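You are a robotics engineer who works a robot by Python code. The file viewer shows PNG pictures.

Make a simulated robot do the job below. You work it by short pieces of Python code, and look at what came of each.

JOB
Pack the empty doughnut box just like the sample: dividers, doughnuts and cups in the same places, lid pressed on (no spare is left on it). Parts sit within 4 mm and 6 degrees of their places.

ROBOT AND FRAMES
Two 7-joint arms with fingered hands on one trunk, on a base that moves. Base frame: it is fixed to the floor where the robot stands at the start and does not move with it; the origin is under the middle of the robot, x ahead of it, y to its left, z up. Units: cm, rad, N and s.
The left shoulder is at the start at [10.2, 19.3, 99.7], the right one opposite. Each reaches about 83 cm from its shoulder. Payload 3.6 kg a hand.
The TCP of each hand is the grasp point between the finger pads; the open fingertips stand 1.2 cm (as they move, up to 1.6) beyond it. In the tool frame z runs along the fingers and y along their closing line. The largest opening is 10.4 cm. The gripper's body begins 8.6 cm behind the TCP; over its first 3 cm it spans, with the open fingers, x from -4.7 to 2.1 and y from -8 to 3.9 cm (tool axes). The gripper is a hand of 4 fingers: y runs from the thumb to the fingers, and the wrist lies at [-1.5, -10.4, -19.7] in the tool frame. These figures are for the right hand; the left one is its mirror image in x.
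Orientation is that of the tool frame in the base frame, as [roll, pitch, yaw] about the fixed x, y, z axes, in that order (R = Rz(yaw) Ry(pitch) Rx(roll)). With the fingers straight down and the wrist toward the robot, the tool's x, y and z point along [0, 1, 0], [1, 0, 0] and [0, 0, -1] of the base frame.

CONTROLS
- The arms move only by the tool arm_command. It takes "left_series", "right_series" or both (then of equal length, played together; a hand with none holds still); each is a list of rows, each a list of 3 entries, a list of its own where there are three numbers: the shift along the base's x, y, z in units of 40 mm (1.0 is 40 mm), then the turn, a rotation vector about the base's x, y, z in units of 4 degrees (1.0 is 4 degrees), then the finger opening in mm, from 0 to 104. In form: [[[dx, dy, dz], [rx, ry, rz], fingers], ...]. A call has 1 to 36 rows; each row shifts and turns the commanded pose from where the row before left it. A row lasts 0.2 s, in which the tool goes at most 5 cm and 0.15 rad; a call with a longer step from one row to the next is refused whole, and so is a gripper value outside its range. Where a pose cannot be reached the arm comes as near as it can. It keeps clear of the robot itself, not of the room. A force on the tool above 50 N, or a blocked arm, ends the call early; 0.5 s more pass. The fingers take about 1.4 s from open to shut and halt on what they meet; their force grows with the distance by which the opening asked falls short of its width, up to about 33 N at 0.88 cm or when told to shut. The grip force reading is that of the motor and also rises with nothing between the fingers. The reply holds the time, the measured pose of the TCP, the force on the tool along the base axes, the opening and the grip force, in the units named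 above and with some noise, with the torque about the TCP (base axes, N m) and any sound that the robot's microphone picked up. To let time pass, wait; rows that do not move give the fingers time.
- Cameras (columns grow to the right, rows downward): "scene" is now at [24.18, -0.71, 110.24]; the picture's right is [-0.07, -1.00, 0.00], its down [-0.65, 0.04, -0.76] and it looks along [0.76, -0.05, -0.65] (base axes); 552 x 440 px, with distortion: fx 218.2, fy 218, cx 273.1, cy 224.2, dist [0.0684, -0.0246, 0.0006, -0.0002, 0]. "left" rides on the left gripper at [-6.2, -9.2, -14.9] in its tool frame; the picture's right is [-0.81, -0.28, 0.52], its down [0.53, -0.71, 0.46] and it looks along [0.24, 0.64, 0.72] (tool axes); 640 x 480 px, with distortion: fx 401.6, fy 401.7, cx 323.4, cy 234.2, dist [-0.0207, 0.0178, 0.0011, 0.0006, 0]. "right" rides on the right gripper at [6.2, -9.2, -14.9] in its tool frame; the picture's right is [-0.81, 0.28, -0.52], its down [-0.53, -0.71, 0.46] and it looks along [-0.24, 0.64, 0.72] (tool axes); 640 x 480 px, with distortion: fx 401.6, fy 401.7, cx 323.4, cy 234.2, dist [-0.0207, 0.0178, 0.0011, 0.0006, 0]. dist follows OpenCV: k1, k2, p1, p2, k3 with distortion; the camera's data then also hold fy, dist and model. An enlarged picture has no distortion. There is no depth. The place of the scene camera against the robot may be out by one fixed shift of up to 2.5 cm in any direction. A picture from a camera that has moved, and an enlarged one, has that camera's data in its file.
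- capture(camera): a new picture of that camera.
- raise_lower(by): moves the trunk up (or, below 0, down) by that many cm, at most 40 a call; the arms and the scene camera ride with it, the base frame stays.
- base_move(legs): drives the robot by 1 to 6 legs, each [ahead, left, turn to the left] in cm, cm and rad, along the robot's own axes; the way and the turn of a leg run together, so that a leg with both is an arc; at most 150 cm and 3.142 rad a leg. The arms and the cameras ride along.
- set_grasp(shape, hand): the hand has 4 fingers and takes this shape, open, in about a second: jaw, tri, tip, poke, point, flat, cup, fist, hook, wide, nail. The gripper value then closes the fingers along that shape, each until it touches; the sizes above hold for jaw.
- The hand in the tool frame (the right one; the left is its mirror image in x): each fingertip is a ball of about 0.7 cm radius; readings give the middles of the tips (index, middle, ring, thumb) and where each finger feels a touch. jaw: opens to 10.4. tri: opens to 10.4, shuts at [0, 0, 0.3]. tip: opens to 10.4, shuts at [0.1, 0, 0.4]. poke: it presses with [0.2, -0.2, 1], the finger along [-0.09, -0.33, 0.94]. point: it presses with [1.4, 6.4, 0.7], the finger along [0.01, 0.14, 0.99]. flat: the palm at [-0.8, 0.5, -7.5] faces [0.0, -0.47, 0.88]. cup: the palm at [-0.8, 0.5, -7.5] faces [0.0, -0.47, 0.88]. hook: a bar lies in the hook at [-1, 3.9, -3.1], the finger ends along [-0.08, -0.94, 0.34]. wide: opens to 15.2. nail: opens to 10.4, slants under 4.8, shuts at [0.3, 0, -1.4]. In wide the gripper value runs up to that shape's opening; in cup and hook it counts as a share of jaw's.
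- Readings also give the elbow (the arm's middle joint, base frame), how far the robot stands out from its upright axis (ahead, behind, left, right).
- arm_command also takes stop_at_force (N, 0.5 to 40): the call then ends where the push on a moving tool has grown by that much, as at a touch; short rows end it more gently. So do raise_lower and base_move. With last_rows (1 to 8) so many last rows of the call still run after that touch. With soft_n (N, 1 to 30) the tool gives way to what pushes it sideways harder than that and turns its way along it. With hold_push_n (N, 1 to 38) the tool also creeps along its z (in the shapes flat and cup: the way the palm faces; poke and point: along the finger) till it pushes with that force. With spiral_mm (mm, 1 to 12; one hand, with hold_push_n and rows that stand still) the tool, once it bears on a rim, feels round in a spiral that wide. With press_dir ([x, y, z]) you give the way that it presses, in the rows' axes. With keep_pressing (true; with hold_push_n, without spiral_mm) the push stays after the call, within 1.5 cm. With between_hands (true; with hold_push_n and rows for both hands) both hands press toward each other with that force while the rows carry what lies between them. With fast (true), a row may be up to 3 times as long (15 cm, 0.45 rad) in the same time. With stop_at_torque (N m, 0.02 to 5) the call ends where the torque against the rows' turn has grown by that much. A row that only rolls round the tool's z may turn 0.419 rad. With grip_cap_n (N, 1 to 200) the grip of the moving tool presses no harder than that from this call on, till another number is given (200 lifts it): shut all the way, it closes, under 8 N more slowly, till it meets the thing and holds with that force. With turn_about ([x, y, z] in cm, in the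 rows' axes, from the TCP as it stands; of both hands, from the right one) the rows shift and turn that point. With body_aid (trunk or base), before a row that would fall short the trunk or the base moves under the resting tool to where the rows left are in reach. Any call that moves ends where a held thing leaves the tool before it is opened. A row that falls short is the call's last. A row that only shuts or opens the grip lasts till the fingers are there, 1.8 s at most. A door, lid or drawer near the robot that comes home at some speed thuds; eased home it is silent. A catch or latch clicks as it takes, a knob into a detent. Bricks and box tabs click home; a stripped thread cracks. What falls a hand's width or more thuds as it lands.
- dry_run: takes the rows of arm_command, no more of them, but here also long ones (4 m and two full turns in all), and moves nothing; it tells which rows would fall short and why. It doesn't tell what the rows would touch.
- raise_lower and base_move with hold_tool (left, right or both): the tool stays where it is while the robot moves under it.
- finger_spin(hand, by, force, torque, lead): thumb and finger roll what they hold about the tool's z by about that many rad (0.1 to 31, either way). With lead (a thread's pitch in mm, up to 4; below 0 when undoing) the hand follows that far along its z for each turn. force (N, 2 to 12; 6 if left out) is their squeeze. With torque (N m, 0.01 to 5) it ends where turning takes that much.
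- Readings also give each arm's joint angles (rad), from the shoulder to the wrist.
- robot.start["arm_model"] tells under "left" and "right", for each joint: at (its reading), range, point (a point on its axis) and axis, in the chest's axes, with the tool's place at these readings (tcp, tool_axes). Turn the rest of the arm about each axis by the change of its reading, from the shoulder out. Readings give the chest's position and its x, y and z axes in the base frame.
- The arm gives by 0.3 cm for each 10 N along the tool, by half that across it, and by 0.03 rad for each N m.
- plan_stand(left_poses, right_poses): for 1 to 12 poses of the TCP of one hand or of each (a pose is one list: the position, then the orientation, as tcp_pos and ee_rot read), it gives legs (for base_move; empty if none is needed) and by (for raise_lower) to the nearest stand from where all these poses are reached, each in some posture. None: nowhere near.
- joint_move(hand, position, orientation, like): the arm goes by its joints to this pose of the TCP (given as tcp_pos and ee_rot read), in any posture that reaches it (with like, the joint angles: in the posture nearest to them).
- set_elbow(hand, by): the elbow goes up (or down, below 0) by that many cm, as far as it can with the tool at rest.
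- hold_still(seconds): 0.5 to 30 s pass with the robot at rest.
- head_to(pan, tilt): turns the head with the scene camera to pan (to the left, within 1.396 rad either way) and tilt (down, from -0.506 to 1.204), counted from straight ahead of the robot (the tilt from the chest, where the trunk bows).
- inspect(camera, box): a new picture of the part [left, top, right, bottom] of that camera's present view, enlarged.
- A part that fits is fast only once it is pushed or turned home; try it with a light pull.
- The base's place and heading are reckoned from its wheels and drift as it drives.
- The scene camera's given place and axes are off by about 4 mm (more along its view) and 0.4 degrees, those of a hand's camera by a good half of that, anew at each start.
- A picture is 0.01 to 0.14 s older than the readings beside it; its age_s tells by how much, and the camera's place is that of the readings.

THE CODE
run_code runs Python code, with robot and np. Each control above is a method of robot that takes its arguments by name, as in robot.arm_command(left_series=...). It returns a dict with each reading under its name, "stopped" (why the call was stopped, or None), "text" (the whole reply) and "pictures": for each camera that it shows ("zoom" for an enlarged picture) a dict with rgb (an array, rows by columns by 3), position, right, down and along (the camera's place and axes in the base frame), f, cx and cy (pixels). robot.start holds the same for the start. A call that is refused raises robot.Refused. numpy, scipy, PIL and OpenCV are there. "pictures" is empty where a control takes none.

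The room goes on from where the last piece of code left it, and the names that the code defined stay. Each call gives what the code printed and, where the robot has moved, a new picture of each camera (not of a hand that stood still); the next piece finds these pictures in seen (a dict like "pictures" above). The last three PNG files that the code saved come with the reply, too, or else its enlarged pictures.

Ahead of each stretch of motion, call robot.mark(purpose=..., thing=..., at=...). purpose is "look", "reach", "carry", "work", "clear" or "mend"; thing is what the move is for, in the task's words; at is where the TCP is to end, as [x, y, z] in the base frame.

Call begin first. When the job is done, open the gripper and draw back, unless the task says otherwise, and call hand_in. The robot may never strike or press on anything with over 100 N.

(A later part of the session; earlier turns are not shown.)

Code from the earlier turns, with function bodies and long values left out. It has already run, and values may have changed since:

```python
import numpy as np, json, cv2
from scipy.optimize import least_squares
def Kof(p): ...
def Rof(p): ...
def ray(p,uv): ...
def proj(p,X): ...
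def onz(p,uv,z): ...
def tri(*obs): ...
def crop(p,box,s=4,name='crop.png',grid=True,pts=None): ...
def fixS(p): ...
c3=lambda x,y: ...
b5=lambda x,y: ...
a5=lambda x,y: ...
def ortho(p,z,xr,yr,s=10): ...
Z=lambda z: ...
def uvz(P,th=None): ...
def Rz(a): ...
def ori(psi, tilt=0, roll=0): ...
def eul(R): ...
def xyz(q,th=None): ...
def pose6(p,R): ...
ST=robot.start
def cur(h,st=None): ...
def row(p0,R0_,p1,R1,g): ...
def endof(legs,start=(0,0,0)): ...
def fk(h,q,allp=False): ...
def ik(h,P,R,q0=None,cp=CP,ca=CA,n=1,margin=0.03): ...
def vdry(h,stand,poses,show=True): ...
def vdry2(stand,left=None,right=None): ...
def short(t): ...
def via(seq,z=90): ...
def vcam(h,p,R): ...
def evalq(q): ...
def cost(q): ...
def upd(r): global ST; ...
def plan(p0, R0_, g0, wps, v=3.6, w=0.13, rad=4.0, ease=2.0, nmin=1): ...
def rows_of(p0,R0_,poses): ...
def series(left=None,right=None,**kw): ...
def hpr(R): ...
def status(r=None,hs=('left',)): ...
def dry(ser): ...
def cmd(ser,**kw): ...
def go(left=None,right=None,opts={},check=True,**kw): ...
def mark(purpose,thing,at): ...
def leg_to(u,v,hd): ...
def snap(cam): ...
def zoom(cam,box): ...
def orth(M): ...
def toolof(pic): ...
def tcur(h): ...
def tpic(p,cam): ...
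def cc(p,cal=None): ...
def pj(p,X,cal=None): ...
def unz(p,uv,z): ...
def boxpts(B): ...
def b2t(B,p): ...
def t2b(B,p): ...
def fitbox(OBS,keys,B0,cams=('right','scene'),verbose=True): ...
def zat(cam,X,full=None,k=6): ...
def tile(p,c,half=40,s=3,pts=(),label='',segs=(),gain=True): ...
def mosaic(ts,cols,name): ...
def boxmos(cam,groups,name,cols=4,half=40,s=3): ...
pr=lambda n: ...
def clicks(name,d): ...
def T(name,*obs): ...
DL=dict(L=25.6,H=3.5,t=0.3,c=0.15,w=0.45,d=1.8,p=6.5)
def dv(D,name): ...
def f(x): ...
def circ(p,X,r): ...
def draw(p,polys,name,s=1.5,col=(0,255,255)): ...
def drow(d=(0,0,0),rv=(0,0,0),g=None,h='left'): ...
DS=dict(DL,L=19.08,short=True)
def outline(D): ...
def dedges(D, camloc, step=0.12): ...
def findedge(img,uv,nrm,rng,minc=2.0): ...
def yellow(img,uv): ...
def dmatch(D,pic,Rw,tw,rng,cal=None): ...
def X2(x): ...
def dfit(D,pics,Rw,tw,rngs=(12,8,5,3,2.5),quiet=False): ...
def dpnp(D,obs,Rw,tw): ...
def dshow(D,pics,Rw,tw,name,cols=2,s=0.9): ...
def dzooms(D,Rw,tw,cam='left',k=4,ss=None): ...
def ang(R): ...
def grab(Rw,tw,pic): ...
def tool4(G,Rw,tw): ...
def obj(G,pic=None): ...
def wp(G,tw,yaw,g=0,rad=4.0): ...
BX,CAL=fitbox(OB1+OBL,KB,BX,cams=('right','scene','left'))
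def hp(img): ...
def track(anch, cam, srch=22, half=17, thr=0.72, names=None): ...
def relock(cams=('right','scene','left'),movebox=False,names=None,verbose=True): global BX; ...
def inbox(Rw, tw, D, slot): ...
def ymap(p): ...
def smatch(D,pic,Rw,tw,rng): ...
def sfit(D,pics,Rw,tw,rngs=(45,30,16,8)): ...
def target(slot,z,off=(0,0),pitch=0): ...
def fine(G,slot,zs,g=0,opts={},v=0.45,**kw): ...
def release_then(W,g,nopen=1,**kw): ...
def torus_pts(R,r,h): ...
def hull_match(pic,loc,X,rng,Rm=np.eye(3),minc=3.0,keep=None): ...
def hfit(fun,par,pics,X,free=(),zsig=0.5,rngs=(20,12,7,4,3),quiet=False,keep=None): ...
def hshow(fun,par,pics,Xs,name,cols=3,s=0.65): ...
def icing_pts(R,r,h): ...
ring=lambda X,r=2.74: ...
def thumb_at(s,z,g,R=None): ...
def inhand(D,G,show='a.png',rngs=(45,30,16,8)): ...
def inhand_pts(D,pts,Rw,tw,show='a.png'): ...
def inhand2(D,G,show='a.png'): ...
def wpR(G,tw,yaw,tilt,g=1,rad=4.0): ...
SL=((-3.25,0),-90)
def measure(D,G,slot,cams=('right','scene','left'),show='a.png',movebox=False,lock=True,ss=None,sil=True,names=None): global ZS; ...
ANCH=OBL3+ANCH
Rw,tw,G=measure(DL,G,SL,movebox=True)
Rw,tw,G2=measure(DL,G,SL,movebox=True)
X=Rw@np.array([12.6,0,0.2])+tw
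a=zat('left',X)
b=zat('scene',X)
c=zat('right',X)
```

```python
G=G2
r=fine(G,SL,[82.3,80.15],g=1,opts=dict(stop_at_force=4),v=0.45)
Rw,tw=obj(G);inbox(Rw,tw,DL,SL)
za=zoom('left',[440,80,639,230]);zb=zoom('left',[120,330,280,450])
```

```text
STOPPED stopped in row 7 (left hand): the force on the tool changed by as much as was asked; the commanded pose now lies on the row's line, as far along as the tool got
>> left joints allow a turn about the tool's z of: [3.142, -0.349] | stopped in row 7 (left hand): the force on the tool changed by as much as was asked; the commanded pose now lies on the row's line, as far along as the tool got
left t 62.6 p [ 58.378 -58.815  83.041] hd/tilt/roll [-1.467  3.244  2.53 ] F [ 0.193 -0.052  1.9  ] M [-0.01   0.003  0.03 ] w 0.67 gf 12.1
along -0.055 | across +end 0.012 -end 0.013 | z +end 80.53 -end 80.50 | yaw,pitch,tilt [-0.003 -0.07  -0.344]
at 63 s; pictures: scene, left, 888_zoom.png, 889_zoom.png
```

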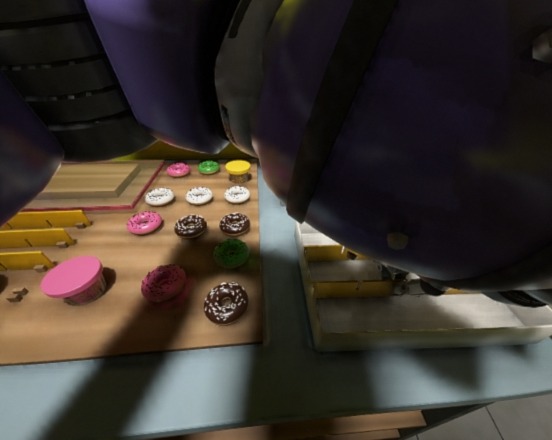

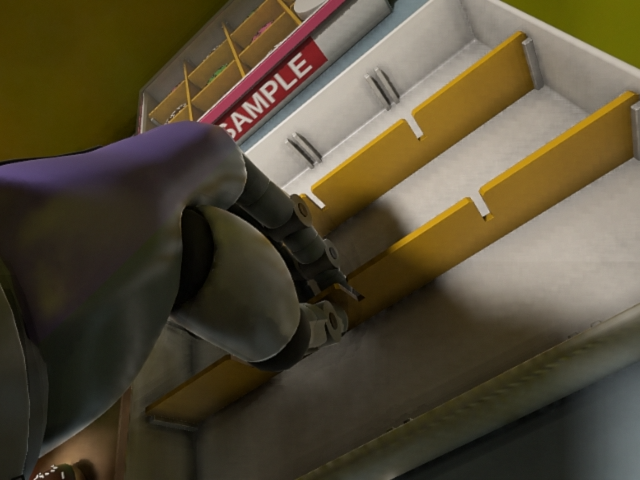

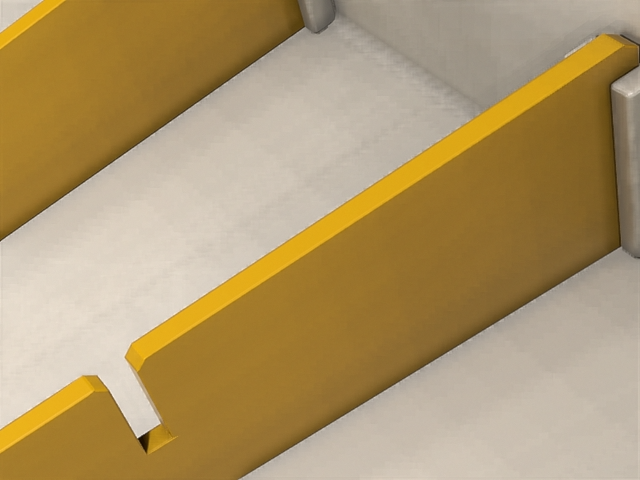

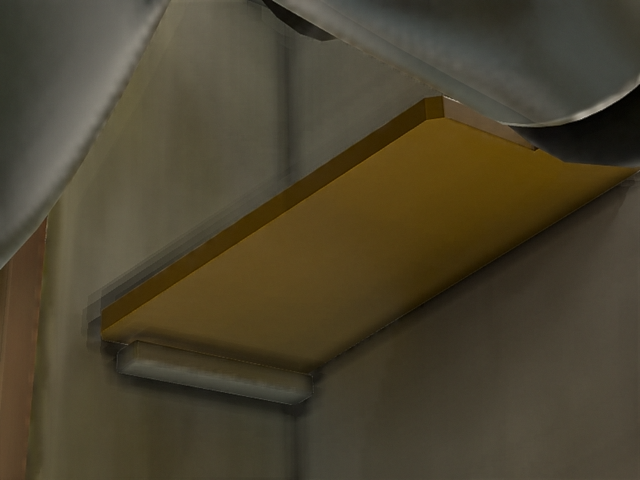

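```python
p0,R0_=tcur('left')
mark('clear','long divider',p0+[0,0,5])
r=cmd({'left_series':[drow(g=18)]})
mark('reach','short divider',[75.8,-1.4,83.6])
W=[(p0+[0,0,6.0],R0_,18,2.5),((68,-35,91),ori(0,3,0),18,10),((75.0,-3,89.5),ori(0,3,0),18),((75.7,-1.4,86.8),ori(0,3,0),18)]
go(W)
```

```text
>> left joints allow a turn about the tool's z of: [1.92, -2.793]
left t 68.8 p [75.828 -1.451 87.004] hd/tilt/roll [-0.221  3.348  0.01 ] F [0.129 0.483 0.1  ] M [ 0.017 -0.015  0.02 ] w 1.77 gf 0.0
at 69 s; pictures: scene, left
```

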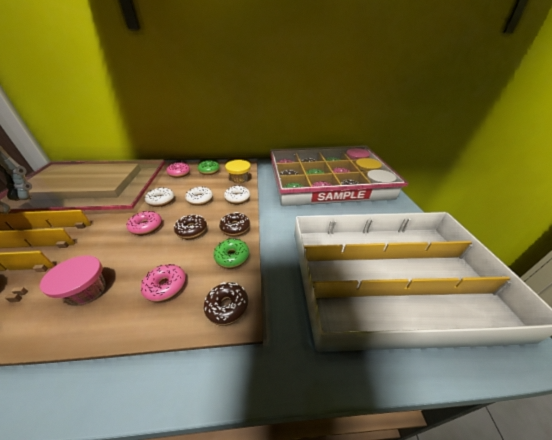

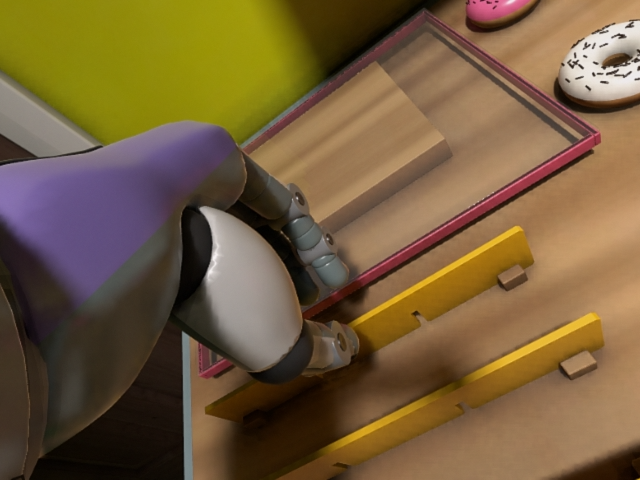

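```python
CAL['left']=np.array([0.12,0.1,0.03,-0.1,-0.3,0.18]);CL0=CAL['left'].copy()
L8=snap('left')
Rw,tw=dpnp(DS,[(L8,dv(DS,'+T'),(520,231)),(L8,dv(DS,'+Bc'),(534,261)),(L8,dv(DS,'-Tc'),(205,412)),(L8,[3.25,-.15,1.7],(416,312))],Rz(np.radians(-90)),np.array([75.8,-1.4,81.0]))
zs=dzooms(DS,Rw,tw)
for L in (18.9,19.0,19.08,19.2):
    D=dict(DS,L=L);R_,t_=dfit(D,zs,Rw,tw,rngs=(12,8,5,3,2.5));print(L,ang(R_),t_)
Rw,tw=dfit(DS,zs,Rw,tw,rngs=(12,8,5,3,2.5));dshow(DS,zs,Rw,tw,'a.png',cols=2,s=0.9)
lidz=[zoom('left',[540,100,639,175]),zoom('left',[380,0,487,80]),zoom('left',[170,320,277,400])];LID_L=L8
```

```text
pnp [ 0.5 -0.2 -0.   0.8  0.4  0.4 -0.9 -0.9]
fit n 406 med 0.13 in<1 0.98 sd [0.006 0.004 0.012 0.076 0.045 0.044]
18.9 [-89.548   0.637   0.172] [75.897 -1.299 81.235]
fit n 398 med 0.14 in<1 0.98 sd [0.005 0.002 0.01  0.079 0.044 0.046]
19.0 [-90.057  -0.212   0.266] [75.903 -1.242 81.234]
fit n 428 med 0.12 in<1 0.96 sd [0.004 0.002 0.009 0.072 0.042 0.042]
19.08 [-90.011  -0.13    0.107] [75.945 -1.217 81.15 ]
fit n 445 med 0.09 in<1 0.97 sd [0.004 0.002 0.009 0.066 0.04  0.038]
19.2 [-89.991  -0.099  -0.109] [76.003 -1.177 81.034]
fit n 428 med 0.12 in<1 0.96 sd [0.004 0.002 0.009 0.072 0.042 0.042]
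at 69 s; pictures: a.png
```

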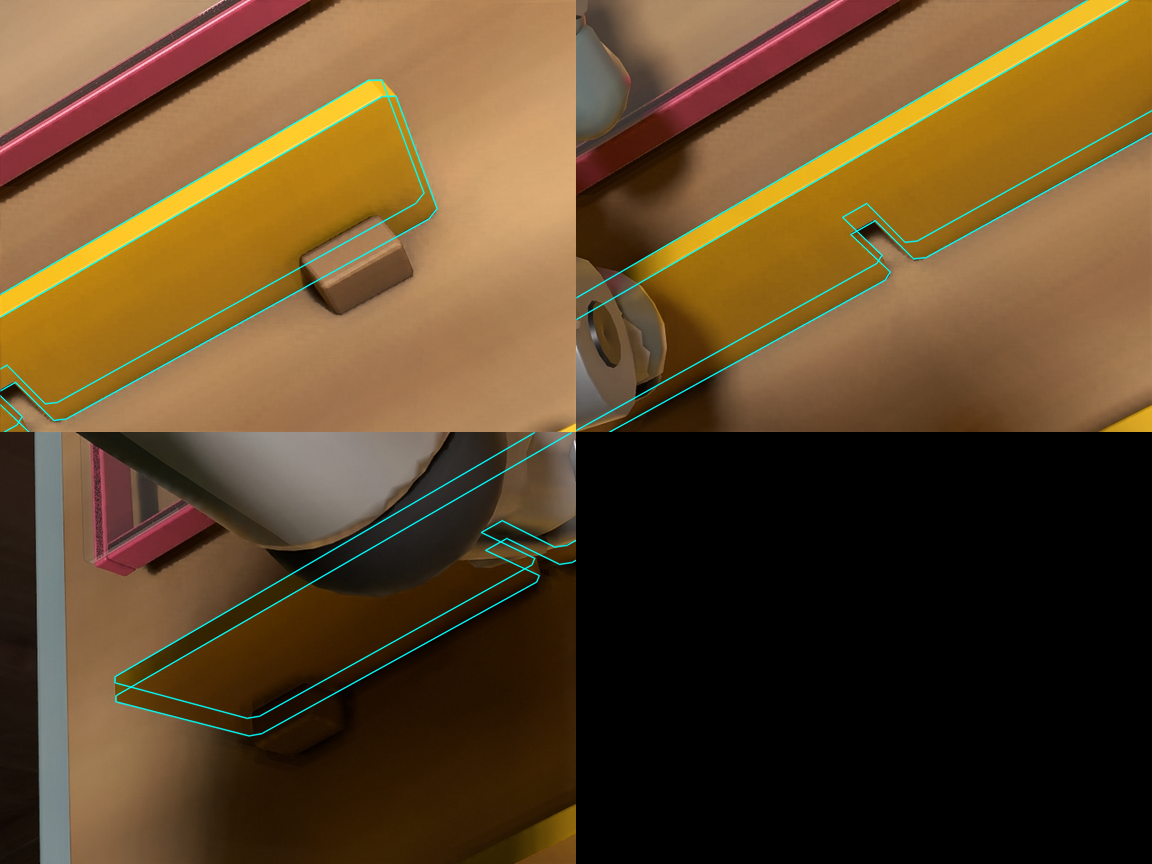

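```python
DS['L']=19.15
Rw,tw=dfit(DS,zs,Rw,tw,rngs=(4,3,2.5));print(ang(Rw),tw)
def touch(): return ST['left_touch'] if 'left_touch' in ST['text'] else None
def pick_short(Rw,tw,off=0.0):
    yaw=ang(Rw)[0]+90;R=ori(yaw,2,0);top=tw+Rw@[-off,0,3.4];p=top-R@np.array([0,0.1,-0.75])
    go([(p+[0,0,1.6],R,15,0.8),(p,R,14)],opts=dict(stop_at_force=3),v=0.6,w=0.04,ease=1)
    r=cmd({'left_series':[drow(g=8),drow(g=4),drow(g=1),drow(g=1),drow(g=1)]},grip_cap_n=12);status(r);print(ST['left_fingertips'],touch())
    return inhand2(DS,grab(Rw,tw,snap('left')))
G=pick_short(Rw,tw)
```

```text
fit n 456 med 0.09 in<1 0.96 sd [0.004 0.002 0.009 0.071 0.041 0.042]
[-89.966  -0.057  -0.039] [75.982 -1.195 81.075]
>> left joints allow a turn about the tool's z of: [1.92, -2.967]
left t 70.7 p [75.874 -1.283 83.504] hd/tilt/roll [0.206 2.126 0.112] F [-0.186  0.464  0.   ] M [-0.041  0.001  0.   ] w 1.41 gf 0.1
>> left joints allow a turn about the tool's z of: [1.92, -2.967]
left t 72.6 p [75.89  -1.304 83.505] hd/tilt/roll [0.182 2.148 0.092] F [ 0.497  0.695 -0.2  ] M [ 0.007 -0.012  0.04 ] w 0.05 gf 12.6
[[-0.83, 0.68, 0.41], [0.92, 0.64, 0.41], [2.53, -0.68, -5.94], [-0.01, -0.66, 0.22]] [[-0.92, 0.16, 0.42], [0.89, 0.19, 0.4], None, [-0.03, -0.1, 0.36]]
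fit n 382 med 0.13 in<1 0.96 sd [0.004 0.002 0.008 0.052 0.049 0.036]
in tool: angles [-0.285 -0.271 -1.573] top mid [ 0.017  0.061 -0.96 ] | world [-90.112  -0.168   0.574] [75.948 -1.298 81.067]
at 73 s; pictures: scene, left, a.png
```

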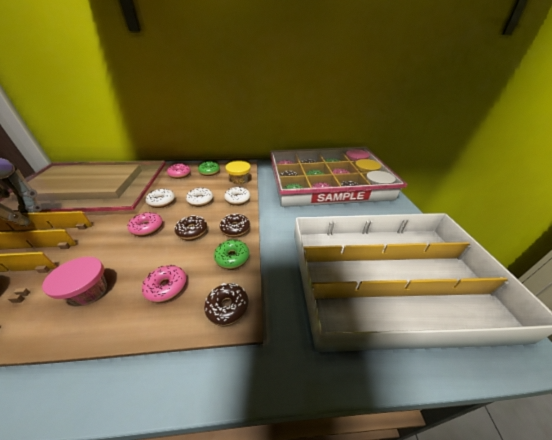

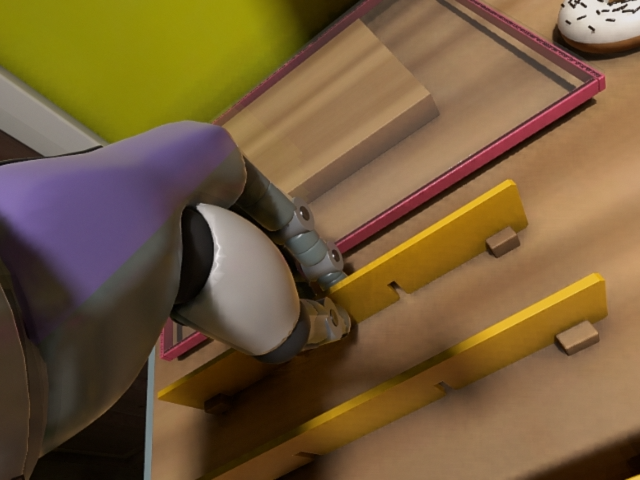

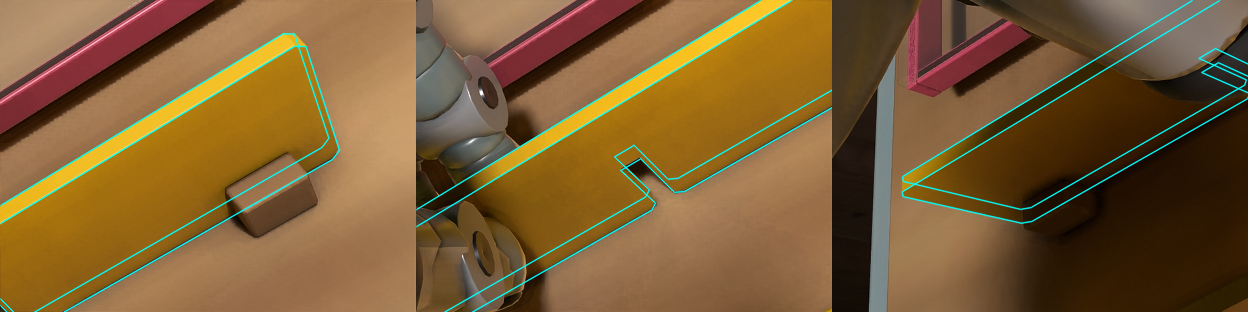

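```python
mark('carry','short divider',[61.7,-67,87.6])
r=cmd({'left_series':[drow((0,0,0.15)),drow((0,0,0.25)),drow((0,0,0.2)),drow(),drow(),drow()]});status(r);print(ST['left_fingertips'],touch())
G=inhand2(DS,G)
```

```text
>> left joints allow a turn about the tool's z of: [1.92, -2.967]
left t 74.0 p [75.793 -1.383 84.128] hd/tilt/roll [0.161 2.163 0.094] F [ 1.076  0.54  -0.2  ] M [-0.012 -0.007 -0.01 ] w 0.04 gf 11.9
[[-0.8, 0.69, 0.39], [0.92, 0.64, 0.41], [2.52, -0.52, -6.5], [-0.01, -0.66, 0.22]] [[-0.81, 0.24, 0.39], [0.9, 0.24, 0.4], None, [-0.04, -0.07, 0.31]]
fit n 413 med 0.11 in<1 0.99 sd [0.003 0.002 0.006 0.047 0.038 0.031]
in tool: angles [-0.147  0.176 -1.644] top mid [ 0.003  0.066 -0.948] | world [-89.979   0.276   0.518] [75.854 -1.365 81.678]
at 74 s; pictures: scene, left, a.png
```

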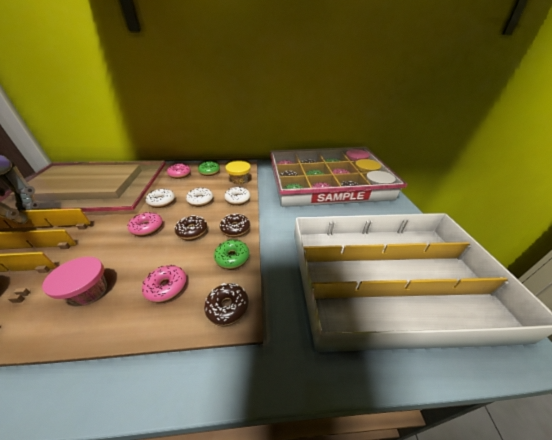

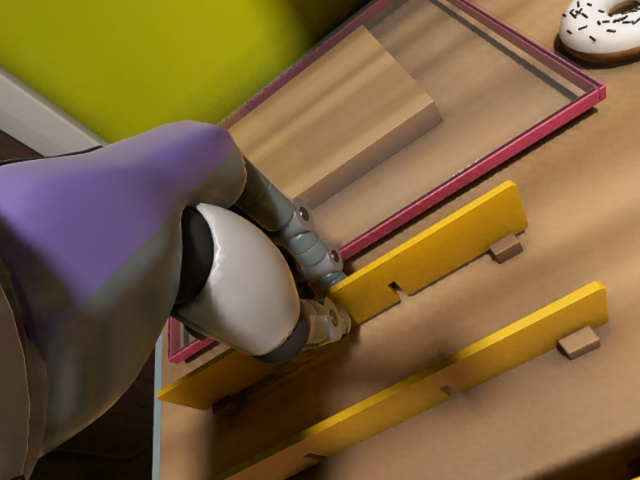

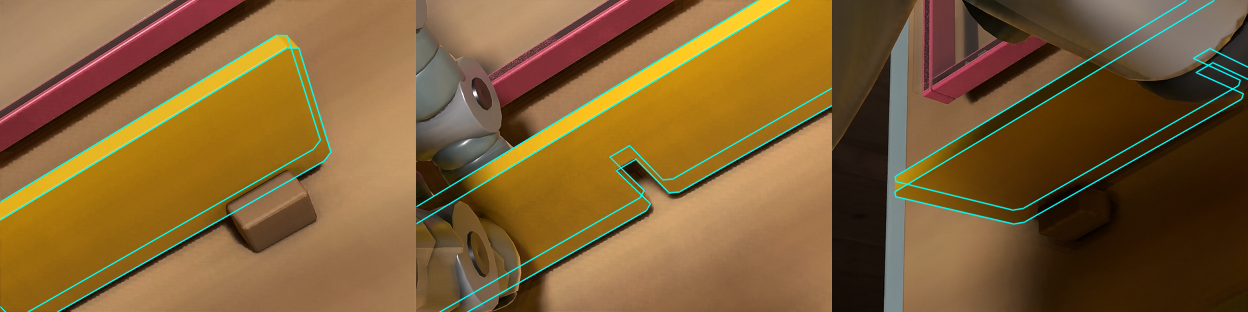

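```python
def carry_short(G,slot):
    Rw,tw=obj(G);Rt,tt=target(slot,85.1);y0=ang(Rw)[0];y1=BX['yaw']+slot[1]
    W=[wpR(G,tw+[0,0,2.0],y0,0,rad=0.8),wpR(G,[tw[0],tw[1]-1.5,87.2],y0-3,0,rad=2.5),wpR(G,[70,-30,87.6],y0-48,0,rad=12),wpR(G,[tt[0]+0.3,tt[1]+2.5,87.2],y1+2,0),wpR(G,tt,y1,0)]
    ser=series(W+[wpR(G,tt-[0,0,4.7],y1,0)],v=2.8,w=0.09,ease=3);print(len(ser['left_series']),dry(ser) if len(ser['left_series'])<=36 else '')
    mark('carry','short divider',W[-1][0]);go(W,v=2.8,w=0.09,ease=3);print(ST['left_fingertips'],touch())
SL=((0,-6.5),-180)
carry_short(G,SL)
```

```text
31 every row is in reach
>> left joints allow a turn about the tool's z of: [0.698, -1.571]
left t 80.0 p [ 61.525 -66.912  87.56 ] hd/tilt/roll [-91.049   1.403   0.093] F [-0.129 -0.483  0.   ] M [ 0.005  0.019 -0.02 ] w 0.06 gf 11.9
[[-0.82, 0.56, 0.38], [0.84, 0.6, 0.33], [2.52, -0.41, -6.52], [-0.06, -0.77, 0.22]] [[-0.77, 0.17, 0.3], [0.87, 0.26, 0.3], None, [0.01, -0.05, 0.36]]
at 80 s; pictures: scene, left
```

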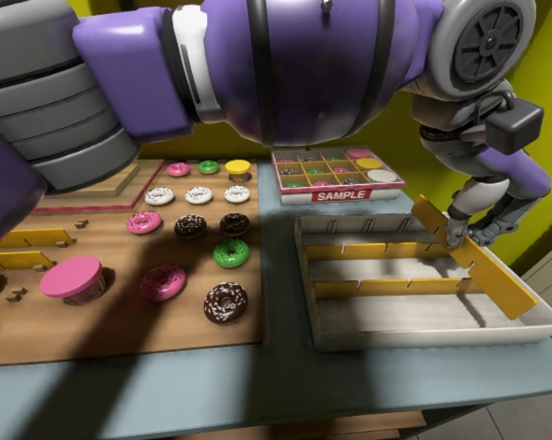

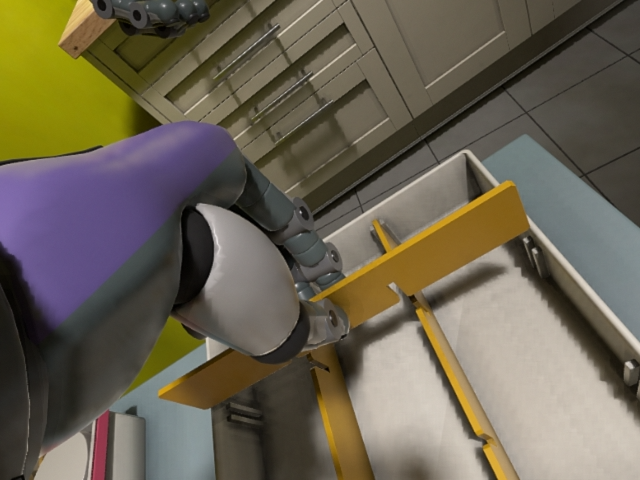

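```python
use=relock(('right','scene'),True)
boxmos('left',[pr('N3'),pr('N2'),pr('F3'),['NR'],['Rna'],['Rnb']],'b.png',cols=3,half=100,s=2)
```

```text
right ['NR', 'F1a', 'F2a', 'N1a', 'N1b', 'N2a', 'N2b', 'N3a', 'N3b'] of 11 rms 2.66 [-0.02   0.017 -0.007  0.431 -0.084 -0.036]
scene ['F3a'] of 1 rms 0.17 [-0.038 -0.039  0.243 -0.222 -0.175  0.461]
box moved [-0.188  0.053  0.259]
at 80 s; pictures: b.png
```

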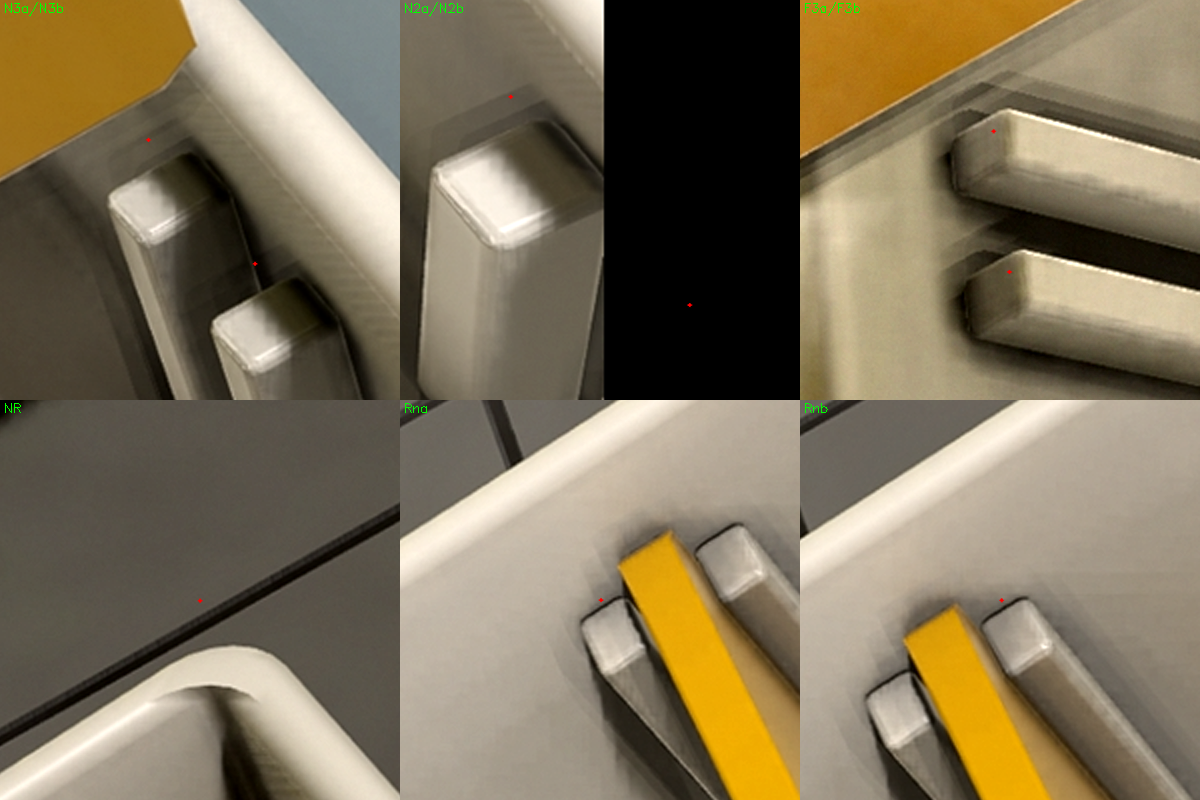

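```python
OBL4=clicks('b.png',dict(N3b=(170,200),N3a=(276,325),N2b=(521,183),F3b=(981,153),F3a=(996,295),Rna=(614,636),Rnb=(1019,637)))
BX['u']+=0.188;BX['v']-=0.053;BX['yaw']-=0.259
CAL['right']=np.array([-0.039,0.024,-0.135,0.088,-0.113,0.077]);CAL['scene']=np.array([-0.059,-0.06,0.255,-0.236,-0.155,0.469])
boxmos('right',[pr(n) for n in ('F1','F2','F3','N1','N2','N3','Lf','Ln')],'a.png')
boxmos('scene',[pr(n) for n in ('F1','F2','F3','Rn')]+[['FL'],['NL']],'c.png')
```

```text
at 80 s; pictures: a.png, c.png
```

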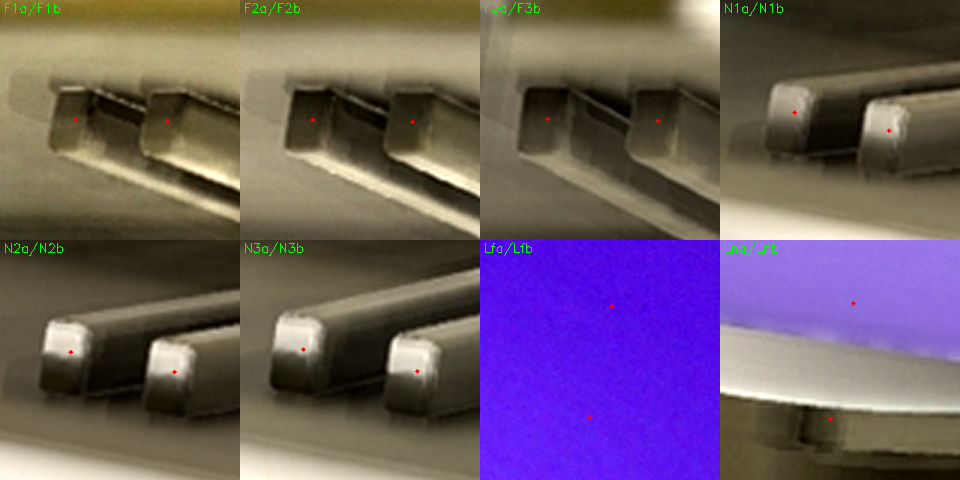

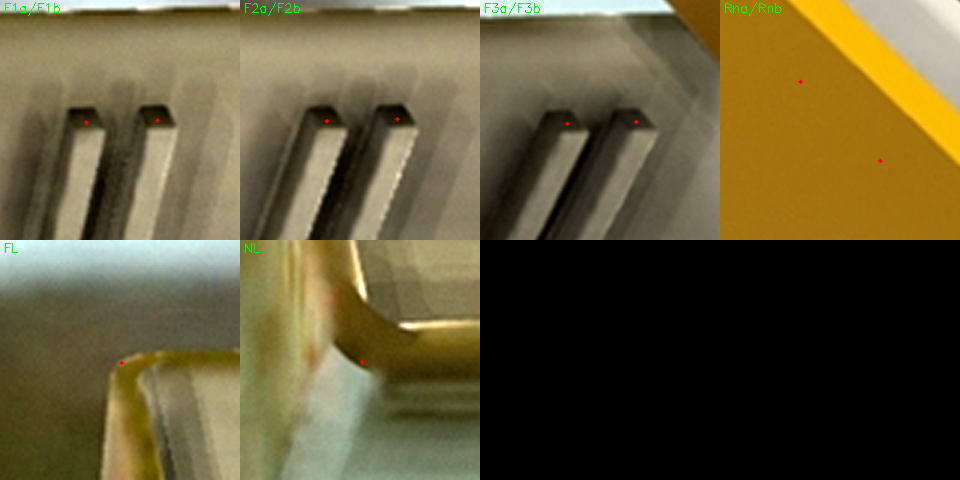

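```python
OB5=clicks('a.png',dict(F1a=(72,121),F1b=(163,123),F2a=(309,120),F2b=(409,122),F3a=(545,122),F3b=(656,124),N1a=(788,119),N1b=(883,138),N2a=(66,357),N2b=(170,376),N3a=(299,353),N3b=(413,374)))
OB5+=clicks('c.png',dict(F1a=(85,118),F1b=(156,116),F2a=(324,117),F2b=(395,115),F3a=(565,121),F3b=(634,119)))
ANCH=OBL4+OB5+ANCH
def lockobs(obs,cams,movebox=True,sl=0.25):
    global BX
    sg={'left':[sl]*3+[sl]*3,'right':[.04]*3+[.04]*3,'scene':[.04]*3+[.04]*3}
    def un(x):
        cal=dict(CAL);B=dict(BX)
        for i,c in enumerate(cams): cal[c]=CAL[c]+x[3+6*i:9+6*i]
        if movebox: B['u']+=x[0];B['v']+=x[1];B['yaw']+=x[2]
        return B,cal
    def f(x):
        B,cal=un(x);P=boxpts(B)
        return np.concatenate([(pj(z,P[n],cal)-uv)/(0.7 if len(n)==3 else 2.0) for z,n,uv in obs]+[x[3+6*i:9+6*i]/sg[c] for i,c in enumerate(cams)]+[x[:3]*2])
    x=least_squares(f,np.zeros(3+6*len(cams))).x;B,cal=un(x);CAL.update(cal);BX=B;P=boxpts(B)
    print('box moved',x[:3],[(c,round(float(np.sqrt(np.mean([np.sum((pj(z,P[n])-uv)**2) for z,n,uv in obs if z['cam']==c]))),2),CAL[c]) for c in cams])
lockobs(OBL4+OB5,('right','scene','left'))
Rw,tw,G=measure(DS,G,SL,lock=False)
```

```text
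box moved [ 0.014 -0.006 -0.002] [('right', 0.52, array([-0.043,  0.016, -0.112,  0.059, -0.136,  0.074])), ('scene', 0.24, array([-0.05 , -0.042,  0.249, -0.225, -0.163,  0.475])), ('left', 1.09, array([-0.122,  0.102,  0.128, -0.363, -0.403,  0.631]))]
left only: along -0.101 | across +end -0.170 -end 0.105 | z +end 85.44 -end 85.01 | yaw,pitch,tilt [-0.824 -1.279 -0.991]
fit n 987 med 0.34 in<1 0.88 sd [0.002 0.002 0.001 0.036 0.011 0.008]
all: along -0.082 | across +end -0.093 -end 0.079 | z +end 85.30 -end 85.01 | yaw,pitch,tilt [-0.515 -0.882 -1.349]
at 80 s; pictures: a.png
```

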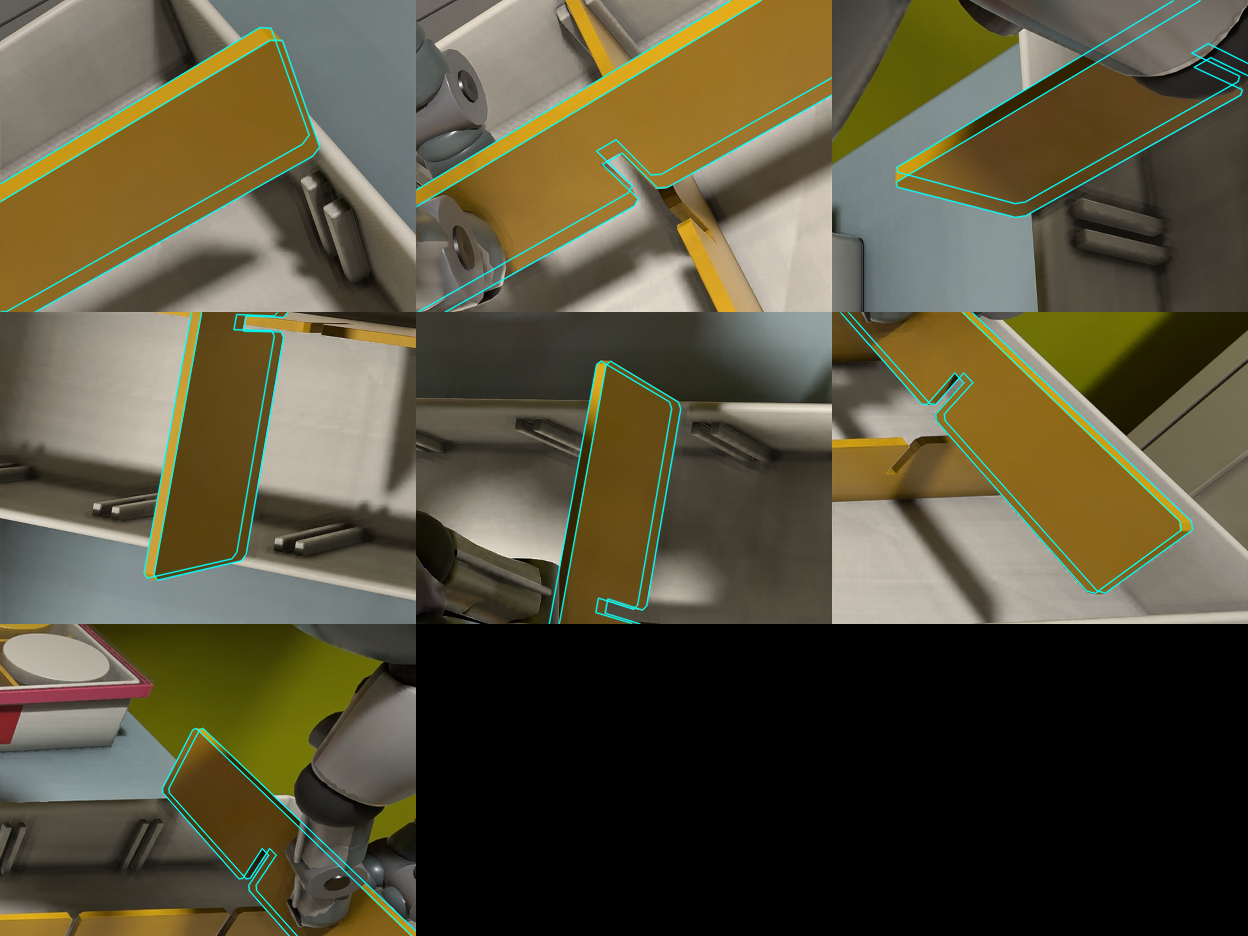

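```python
def joint(D,pics,Rw,tw,use):
    c0=CAL['left'].copy();P=boxpts(BX);ul=[o for o in use if o[0]['cam']=='left']
    for rng in (4,3,2.5):
        Ms=[(p,dmatch(D,p,Rw,tw,max(2,rng*min(1,p['f']/1500)))) for p in pics];Ms=[(p,m) for p,m in Ms if m is not None]
        def f(x):
            R,t=X2(x);R=R@Rw;t=t+tw;cal=dict(CAL);cal['left']=CAL['left']+x[6:]
            e=np.concatenate([((pj(p,m[0]@R.T+t,cal)-m[1])*m[2]).sum(1) for p,m in Ms]);e=0.25*0.7*np.sign(e)*np.sqrt(np.log1p((e/0.7)**2))/0.5
            return np.concatenate([e]+[(pj(z,P[n],cal)-uv)/(1.0 if len(n)==3 else 3) for z,n,uv in ul]+[(cal['left']-c0)/0.3,x[:6]*0.3])
        s=least_squares(f,np.zeros(12));R,t=X2(s.x);Rw=R@Rw;tw=tw+t;CAL['left']=CAL['left']+s.x[6:]
    return Rw,tw
def lock2(cams,movebox=True):
    obs=[];P=boxpts(BX)
    for c in cams:
        o=track(ANCH,c,srch=22 if c=='left' else 9,thr=0.7 if c=='left' else 0.78)
        o=[a for a in o if len(a[1])==3 or c=='left']
        if len(o)>2 and c!='left':
            e=np.array([a[2]-pj(a[0],P[a[1]]) for a in o]);m=np.median(e,0);o=[a for a,d in zip(o,e) if np.linalg.norm(d-m)<2.5]
        obs+=o
    cams=[c for c in cams if any(o[0]['cam']==c for o in obs)]
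    print([(o[0]['cam'][0],o[1]) for o in obs]);lockobs(obs,cams,movebox,sl=0.12);P=boxpts(BX)
    bad=[(o[1],np.round(pj(o[0],P[o[1]])-o[2],1)) for o in obs if np.linalg.norm(pj(o[0],P[o[1]])-o[2])>3.5]
    if bad: print('outliers',bad)
    return obs
def measure2(D,G,slot,use=None,show='a.png'):
    if use is None: use=lock2(('right','scene','left'))
    Rw,tw,_=measure(D,G,slot,lock=False,show=None)
    Rw,tw=joint(D,ZS,Rw,tw,use);print('joint: ',end='');inbox(Rw,tw,D,slot)
    if show: dshow(D,ZS,Rw,tw,show,cols=4,s=0.5)
    return Rw,tw,grab(Rw,tw,ZS[0])
Rw,tw,G=measure2(DS,G,SL,OBL4,None)
r=fine(G,SL,[84.75,83.7],g=1,opts=dict(stop_at_force=2.5))
Rw,tw,G=measure2(DS,G,SL)
```

```text
left only: along -0.101 | across +end -0.167 -end 0.104 | z +end 85.43 -end 85.01 | yaw,pitch,tilt [-0.811 -1.266 -1.018]
fit n 954 med 0.37 in<1 0.9 sd [0.002 0.002 0.001 0.039 0.012 0.008]
all: along -0.083 | across +end -0.091 -end 0.080 | z +end 85.30 -end 85.01 | yaw,pitch,tilt [-0.513 -0.874 -1.306]
joint: along -0.079 | across +end -0.097 -end 0.078 | z +end 85.28 -end 85.00 | yaw,pitch,tilt [-0.525 -0.849 -1.169]
>> left joints allow a turn about the tool's z of: [0.873, -1.571]
left t 81.5 p [ 61.506 -67.037  86.18 ] hd/tilt/roll [-90.39    2.598   0.618] F [-0.683 -0.231  0.6  ] M [ 0.026 -0.059  0.   ] w 0.07 gf 11.8
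[('r', 'F1a'), ('r', 'F2a'), ('r', 'F2b'), ('r', 'N1a'), ('r', 'N2a'), ('r', 'N2b'), ('r', 'F3a'), ('s', 'F1a'), ('s', 'F1b'), ('s', 'F2a'), ('s', 'F2b'), ('s', 'F3a'), ('l', 'F3a'), ('l', 'Rnb')]
box moved [ 0.107 -0.015  0.212] [('right', 0.67, array([-0.038,  0.015, -0.118,  0.06 , -0.133,  0.079])), ('scene', 0.84, array([-0.05 , -0.04 ,  0.244, -0.225, -0.166,  0.506])), ('left', 0.43, array([-0.001,  0.258,  0.177, -0.425, -0.264,  0.312]))]
left only: along -0.183 | across +end 0.013 -end 0.094 | z +end 83.13 -end 84.38 | yaw,pitch,tilt [-0.245  3.753  0.397]
fit n 1085 med 0.44 in<1 0.84 sd [0.002 0.002 0.001 0.036 0.012 0.008]
all: along -0.167 | across +end 0.065 -end 0.060 | z +end 83.00 -end 84.39 | yaw,pitch,tilt [ 0.015  4.166 -0.105]
joint: along -0.166 | across +end 0.052 -end 0.067 | z +end 82.99 -end 84.40 | yaw,pitch,tilt [-0.045  4.232 -0.089]
at 82 s; pictures: scene, left, a.png
```

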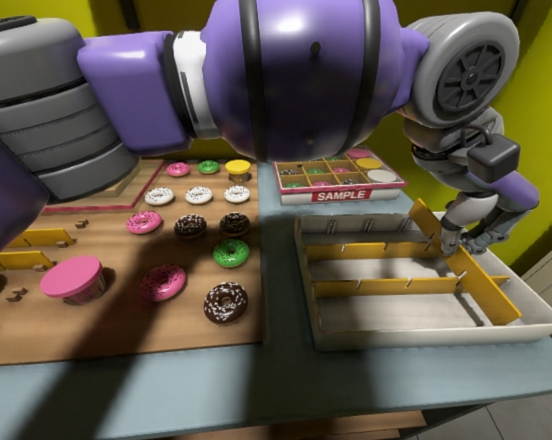

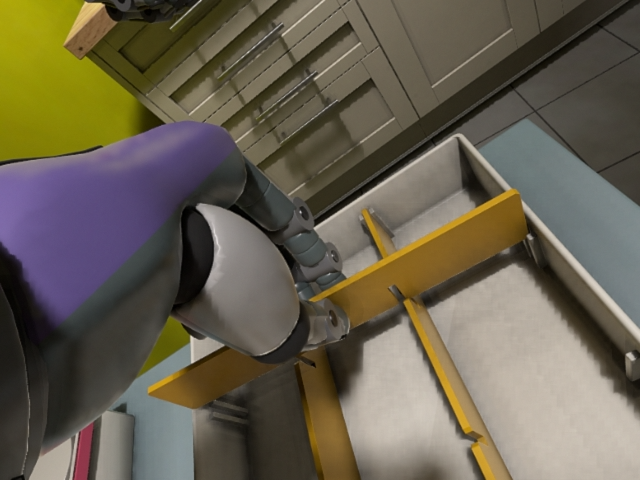

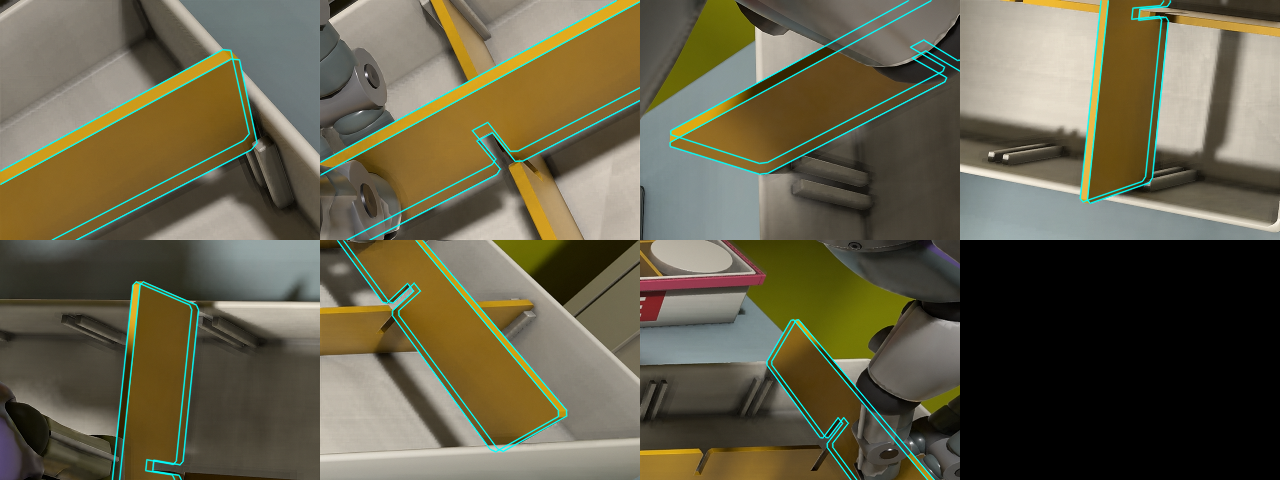

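```python
def fine2(G,slot,steps,g=1,opts={},v=0.4):
    W=[]
    for z,pitch,al,ac in steps:
        p,R=tool4(G,*target(slot,z,off=(al,ac),pitch=pitch));W.append((p,R,g,0.1))
    return go(W,opts=opts,v=v,w=0.03,ease=1,check=False)
r=fine2(G,SL,[(84.3,1.8,0.14,0),(83.75,0.6,0.1,0)],opts=dict(stop_at_force=3),v=0.3)
Rw,tw,G=measure2(DS,G,SL)
```

```text
>> left joints allow a turn about the tool's z of: [0.873, -1.571]
left t 82.8 p [ 61.406 -66.973  86.173] hd/tilt/roll [-90.568   2.737  -2.894] F [-0.16   0.561 -1.   ] M [0. 0. 0.] w 0.07 gf 11.9
[('r', 'F1b'), ('r', 'F2b'), ('r', 'N1a'), ('r', 'N1b'), ('r', 'N2a'), ('r', 'N2b'), ('s', 'F1a'), ('s', 'F1b'), ('s', 'F2a'), ('s', 'F2b'), ('s', 'F3a'), ('l', 'Rna'), ('l', 'Rnb')]
box moved [-0.08  -0.018 -0.215] [('right', 0.22, array([-0.036,  0.012, -0.11 ,  0.059, -0.136,  0.064])), ('scene', 0.64, array([-0.054, -0.042,  0.227, -0.228, -0.174,  0.528])), ('left', 0.7, array([ 0.019,  0.259,  0.232, -0.396, -0.082,  0.212]))]
left only: along 0.041 | across +end -0.069 -end 0.100 | z +end 84.27 -end 83.10 | yaw,pitch,tilt [-0.509 -3.488  0.541]
fit n 1100 med 0.35 in<1 0.91 sd [0.003 0.002 0.001 0.039 0.012 0.01 ]
all: along 0.074 | across +end -0.008 -end 0.052 | z +end 84.17 -end 83.16 | yaw,pitch,tilt [-0.178 -3.014  0.308]
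joint: along 0.070 | across +end -0.025 -end 0.044 | z +end 84.16 -end 83.17 | yaw,pitch,tilt [-0.207 -2.973  0.09 ]
at 83 s; pictures: scene, left, a.png
```

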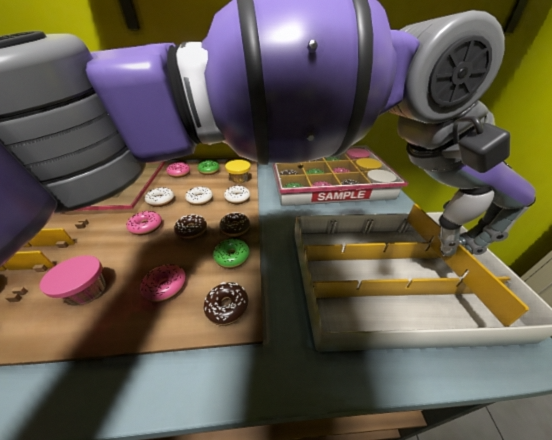

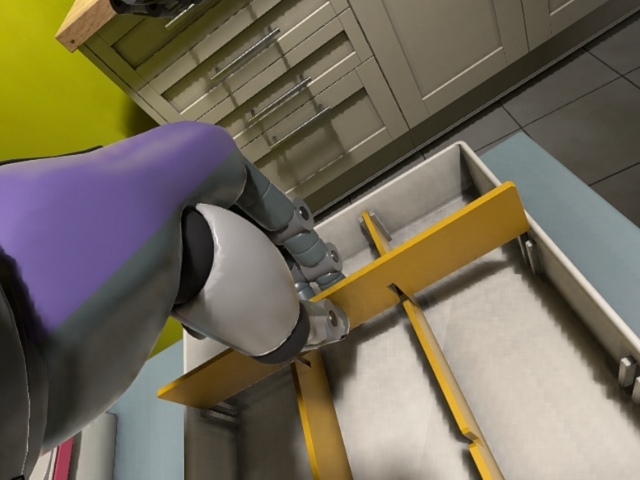

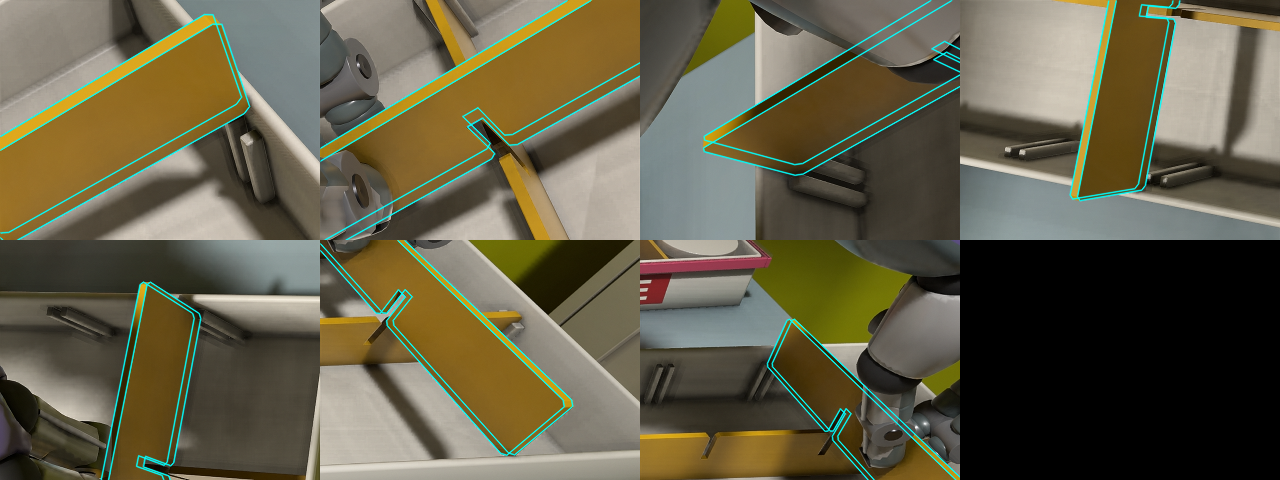

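```python
r=fine2(G,SL,[(83.3,-1.0,0.02,0),(82.7,0,0.0,0)],opts=dict(stop_at_force=2.5),v=0.25)
Rw,tw,G2=measure2(DS,G,SL)
```

```text
>> left joints allow a turn about the tool's z of: [0.873, -1.571]
left t 84.3 p [ 61.252 -67.023  85.242] hd/tilt/roll [-90.144   2.699  -0.076] F [-0.316 -0.019 -0.2  ] M [-0.024 -0.014 -0.01 ] w 0.07 gf 12.0
[('r', 'F1a'), ('r', 'F1b'), ('r', 'F2a'), ('r', 'F2b'), ('r', 'N1a'), ('r', 'N1b'), ('r', 'N2a'), ('r', 'N2b'), ('s', 'F1a'), ('s', 'F1b'), ('s', 'F2a'), ('s', 'F2b'), ('l', 'N3a'), ('l', 'N2b'), ('l', 'Rna'), ('l', 'Rnb'), ('l', 'F3a')]
box moved [-0.035 -0.003 -0.068] [('right', 0.36, array([-0.035,  0.014, -0.108,  0.062, -0.137,  0.05 ])), ('scene', 0.31, array([-0.053, -0.039,  0.226, -0.225, -0.175,  0.532])), ('left', 1.37, array([-0.011,  0.287,  0.202, -0.352, -0.238,  0.373]))]
left only: along 0.053 | across +end -0.042 -end 0.020 | z +end 82.90 -end 82.56 | yaw,pitch,tilt [-0.186 -1.023 -0.056]
fit n 983 med 0.26 in<1 0.93 sd [0.002 0.002 0.001 0.033 0.012 0.008]
all: along 0.060 | across +end 0.024 -end -0.000 | z +end 82.80 -end 82.58 | yaw,pitch,tilt [ 0.071 -0.637 -0.273]
joint: along 0.061 | across +end 0.021 -end 0.004 | z +end 82.79 -end 82.59 | yaw,pitch,tilt [ 0.049 -0.61  -0.274]
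at 84 s; pictures: scene, left, a.png
```

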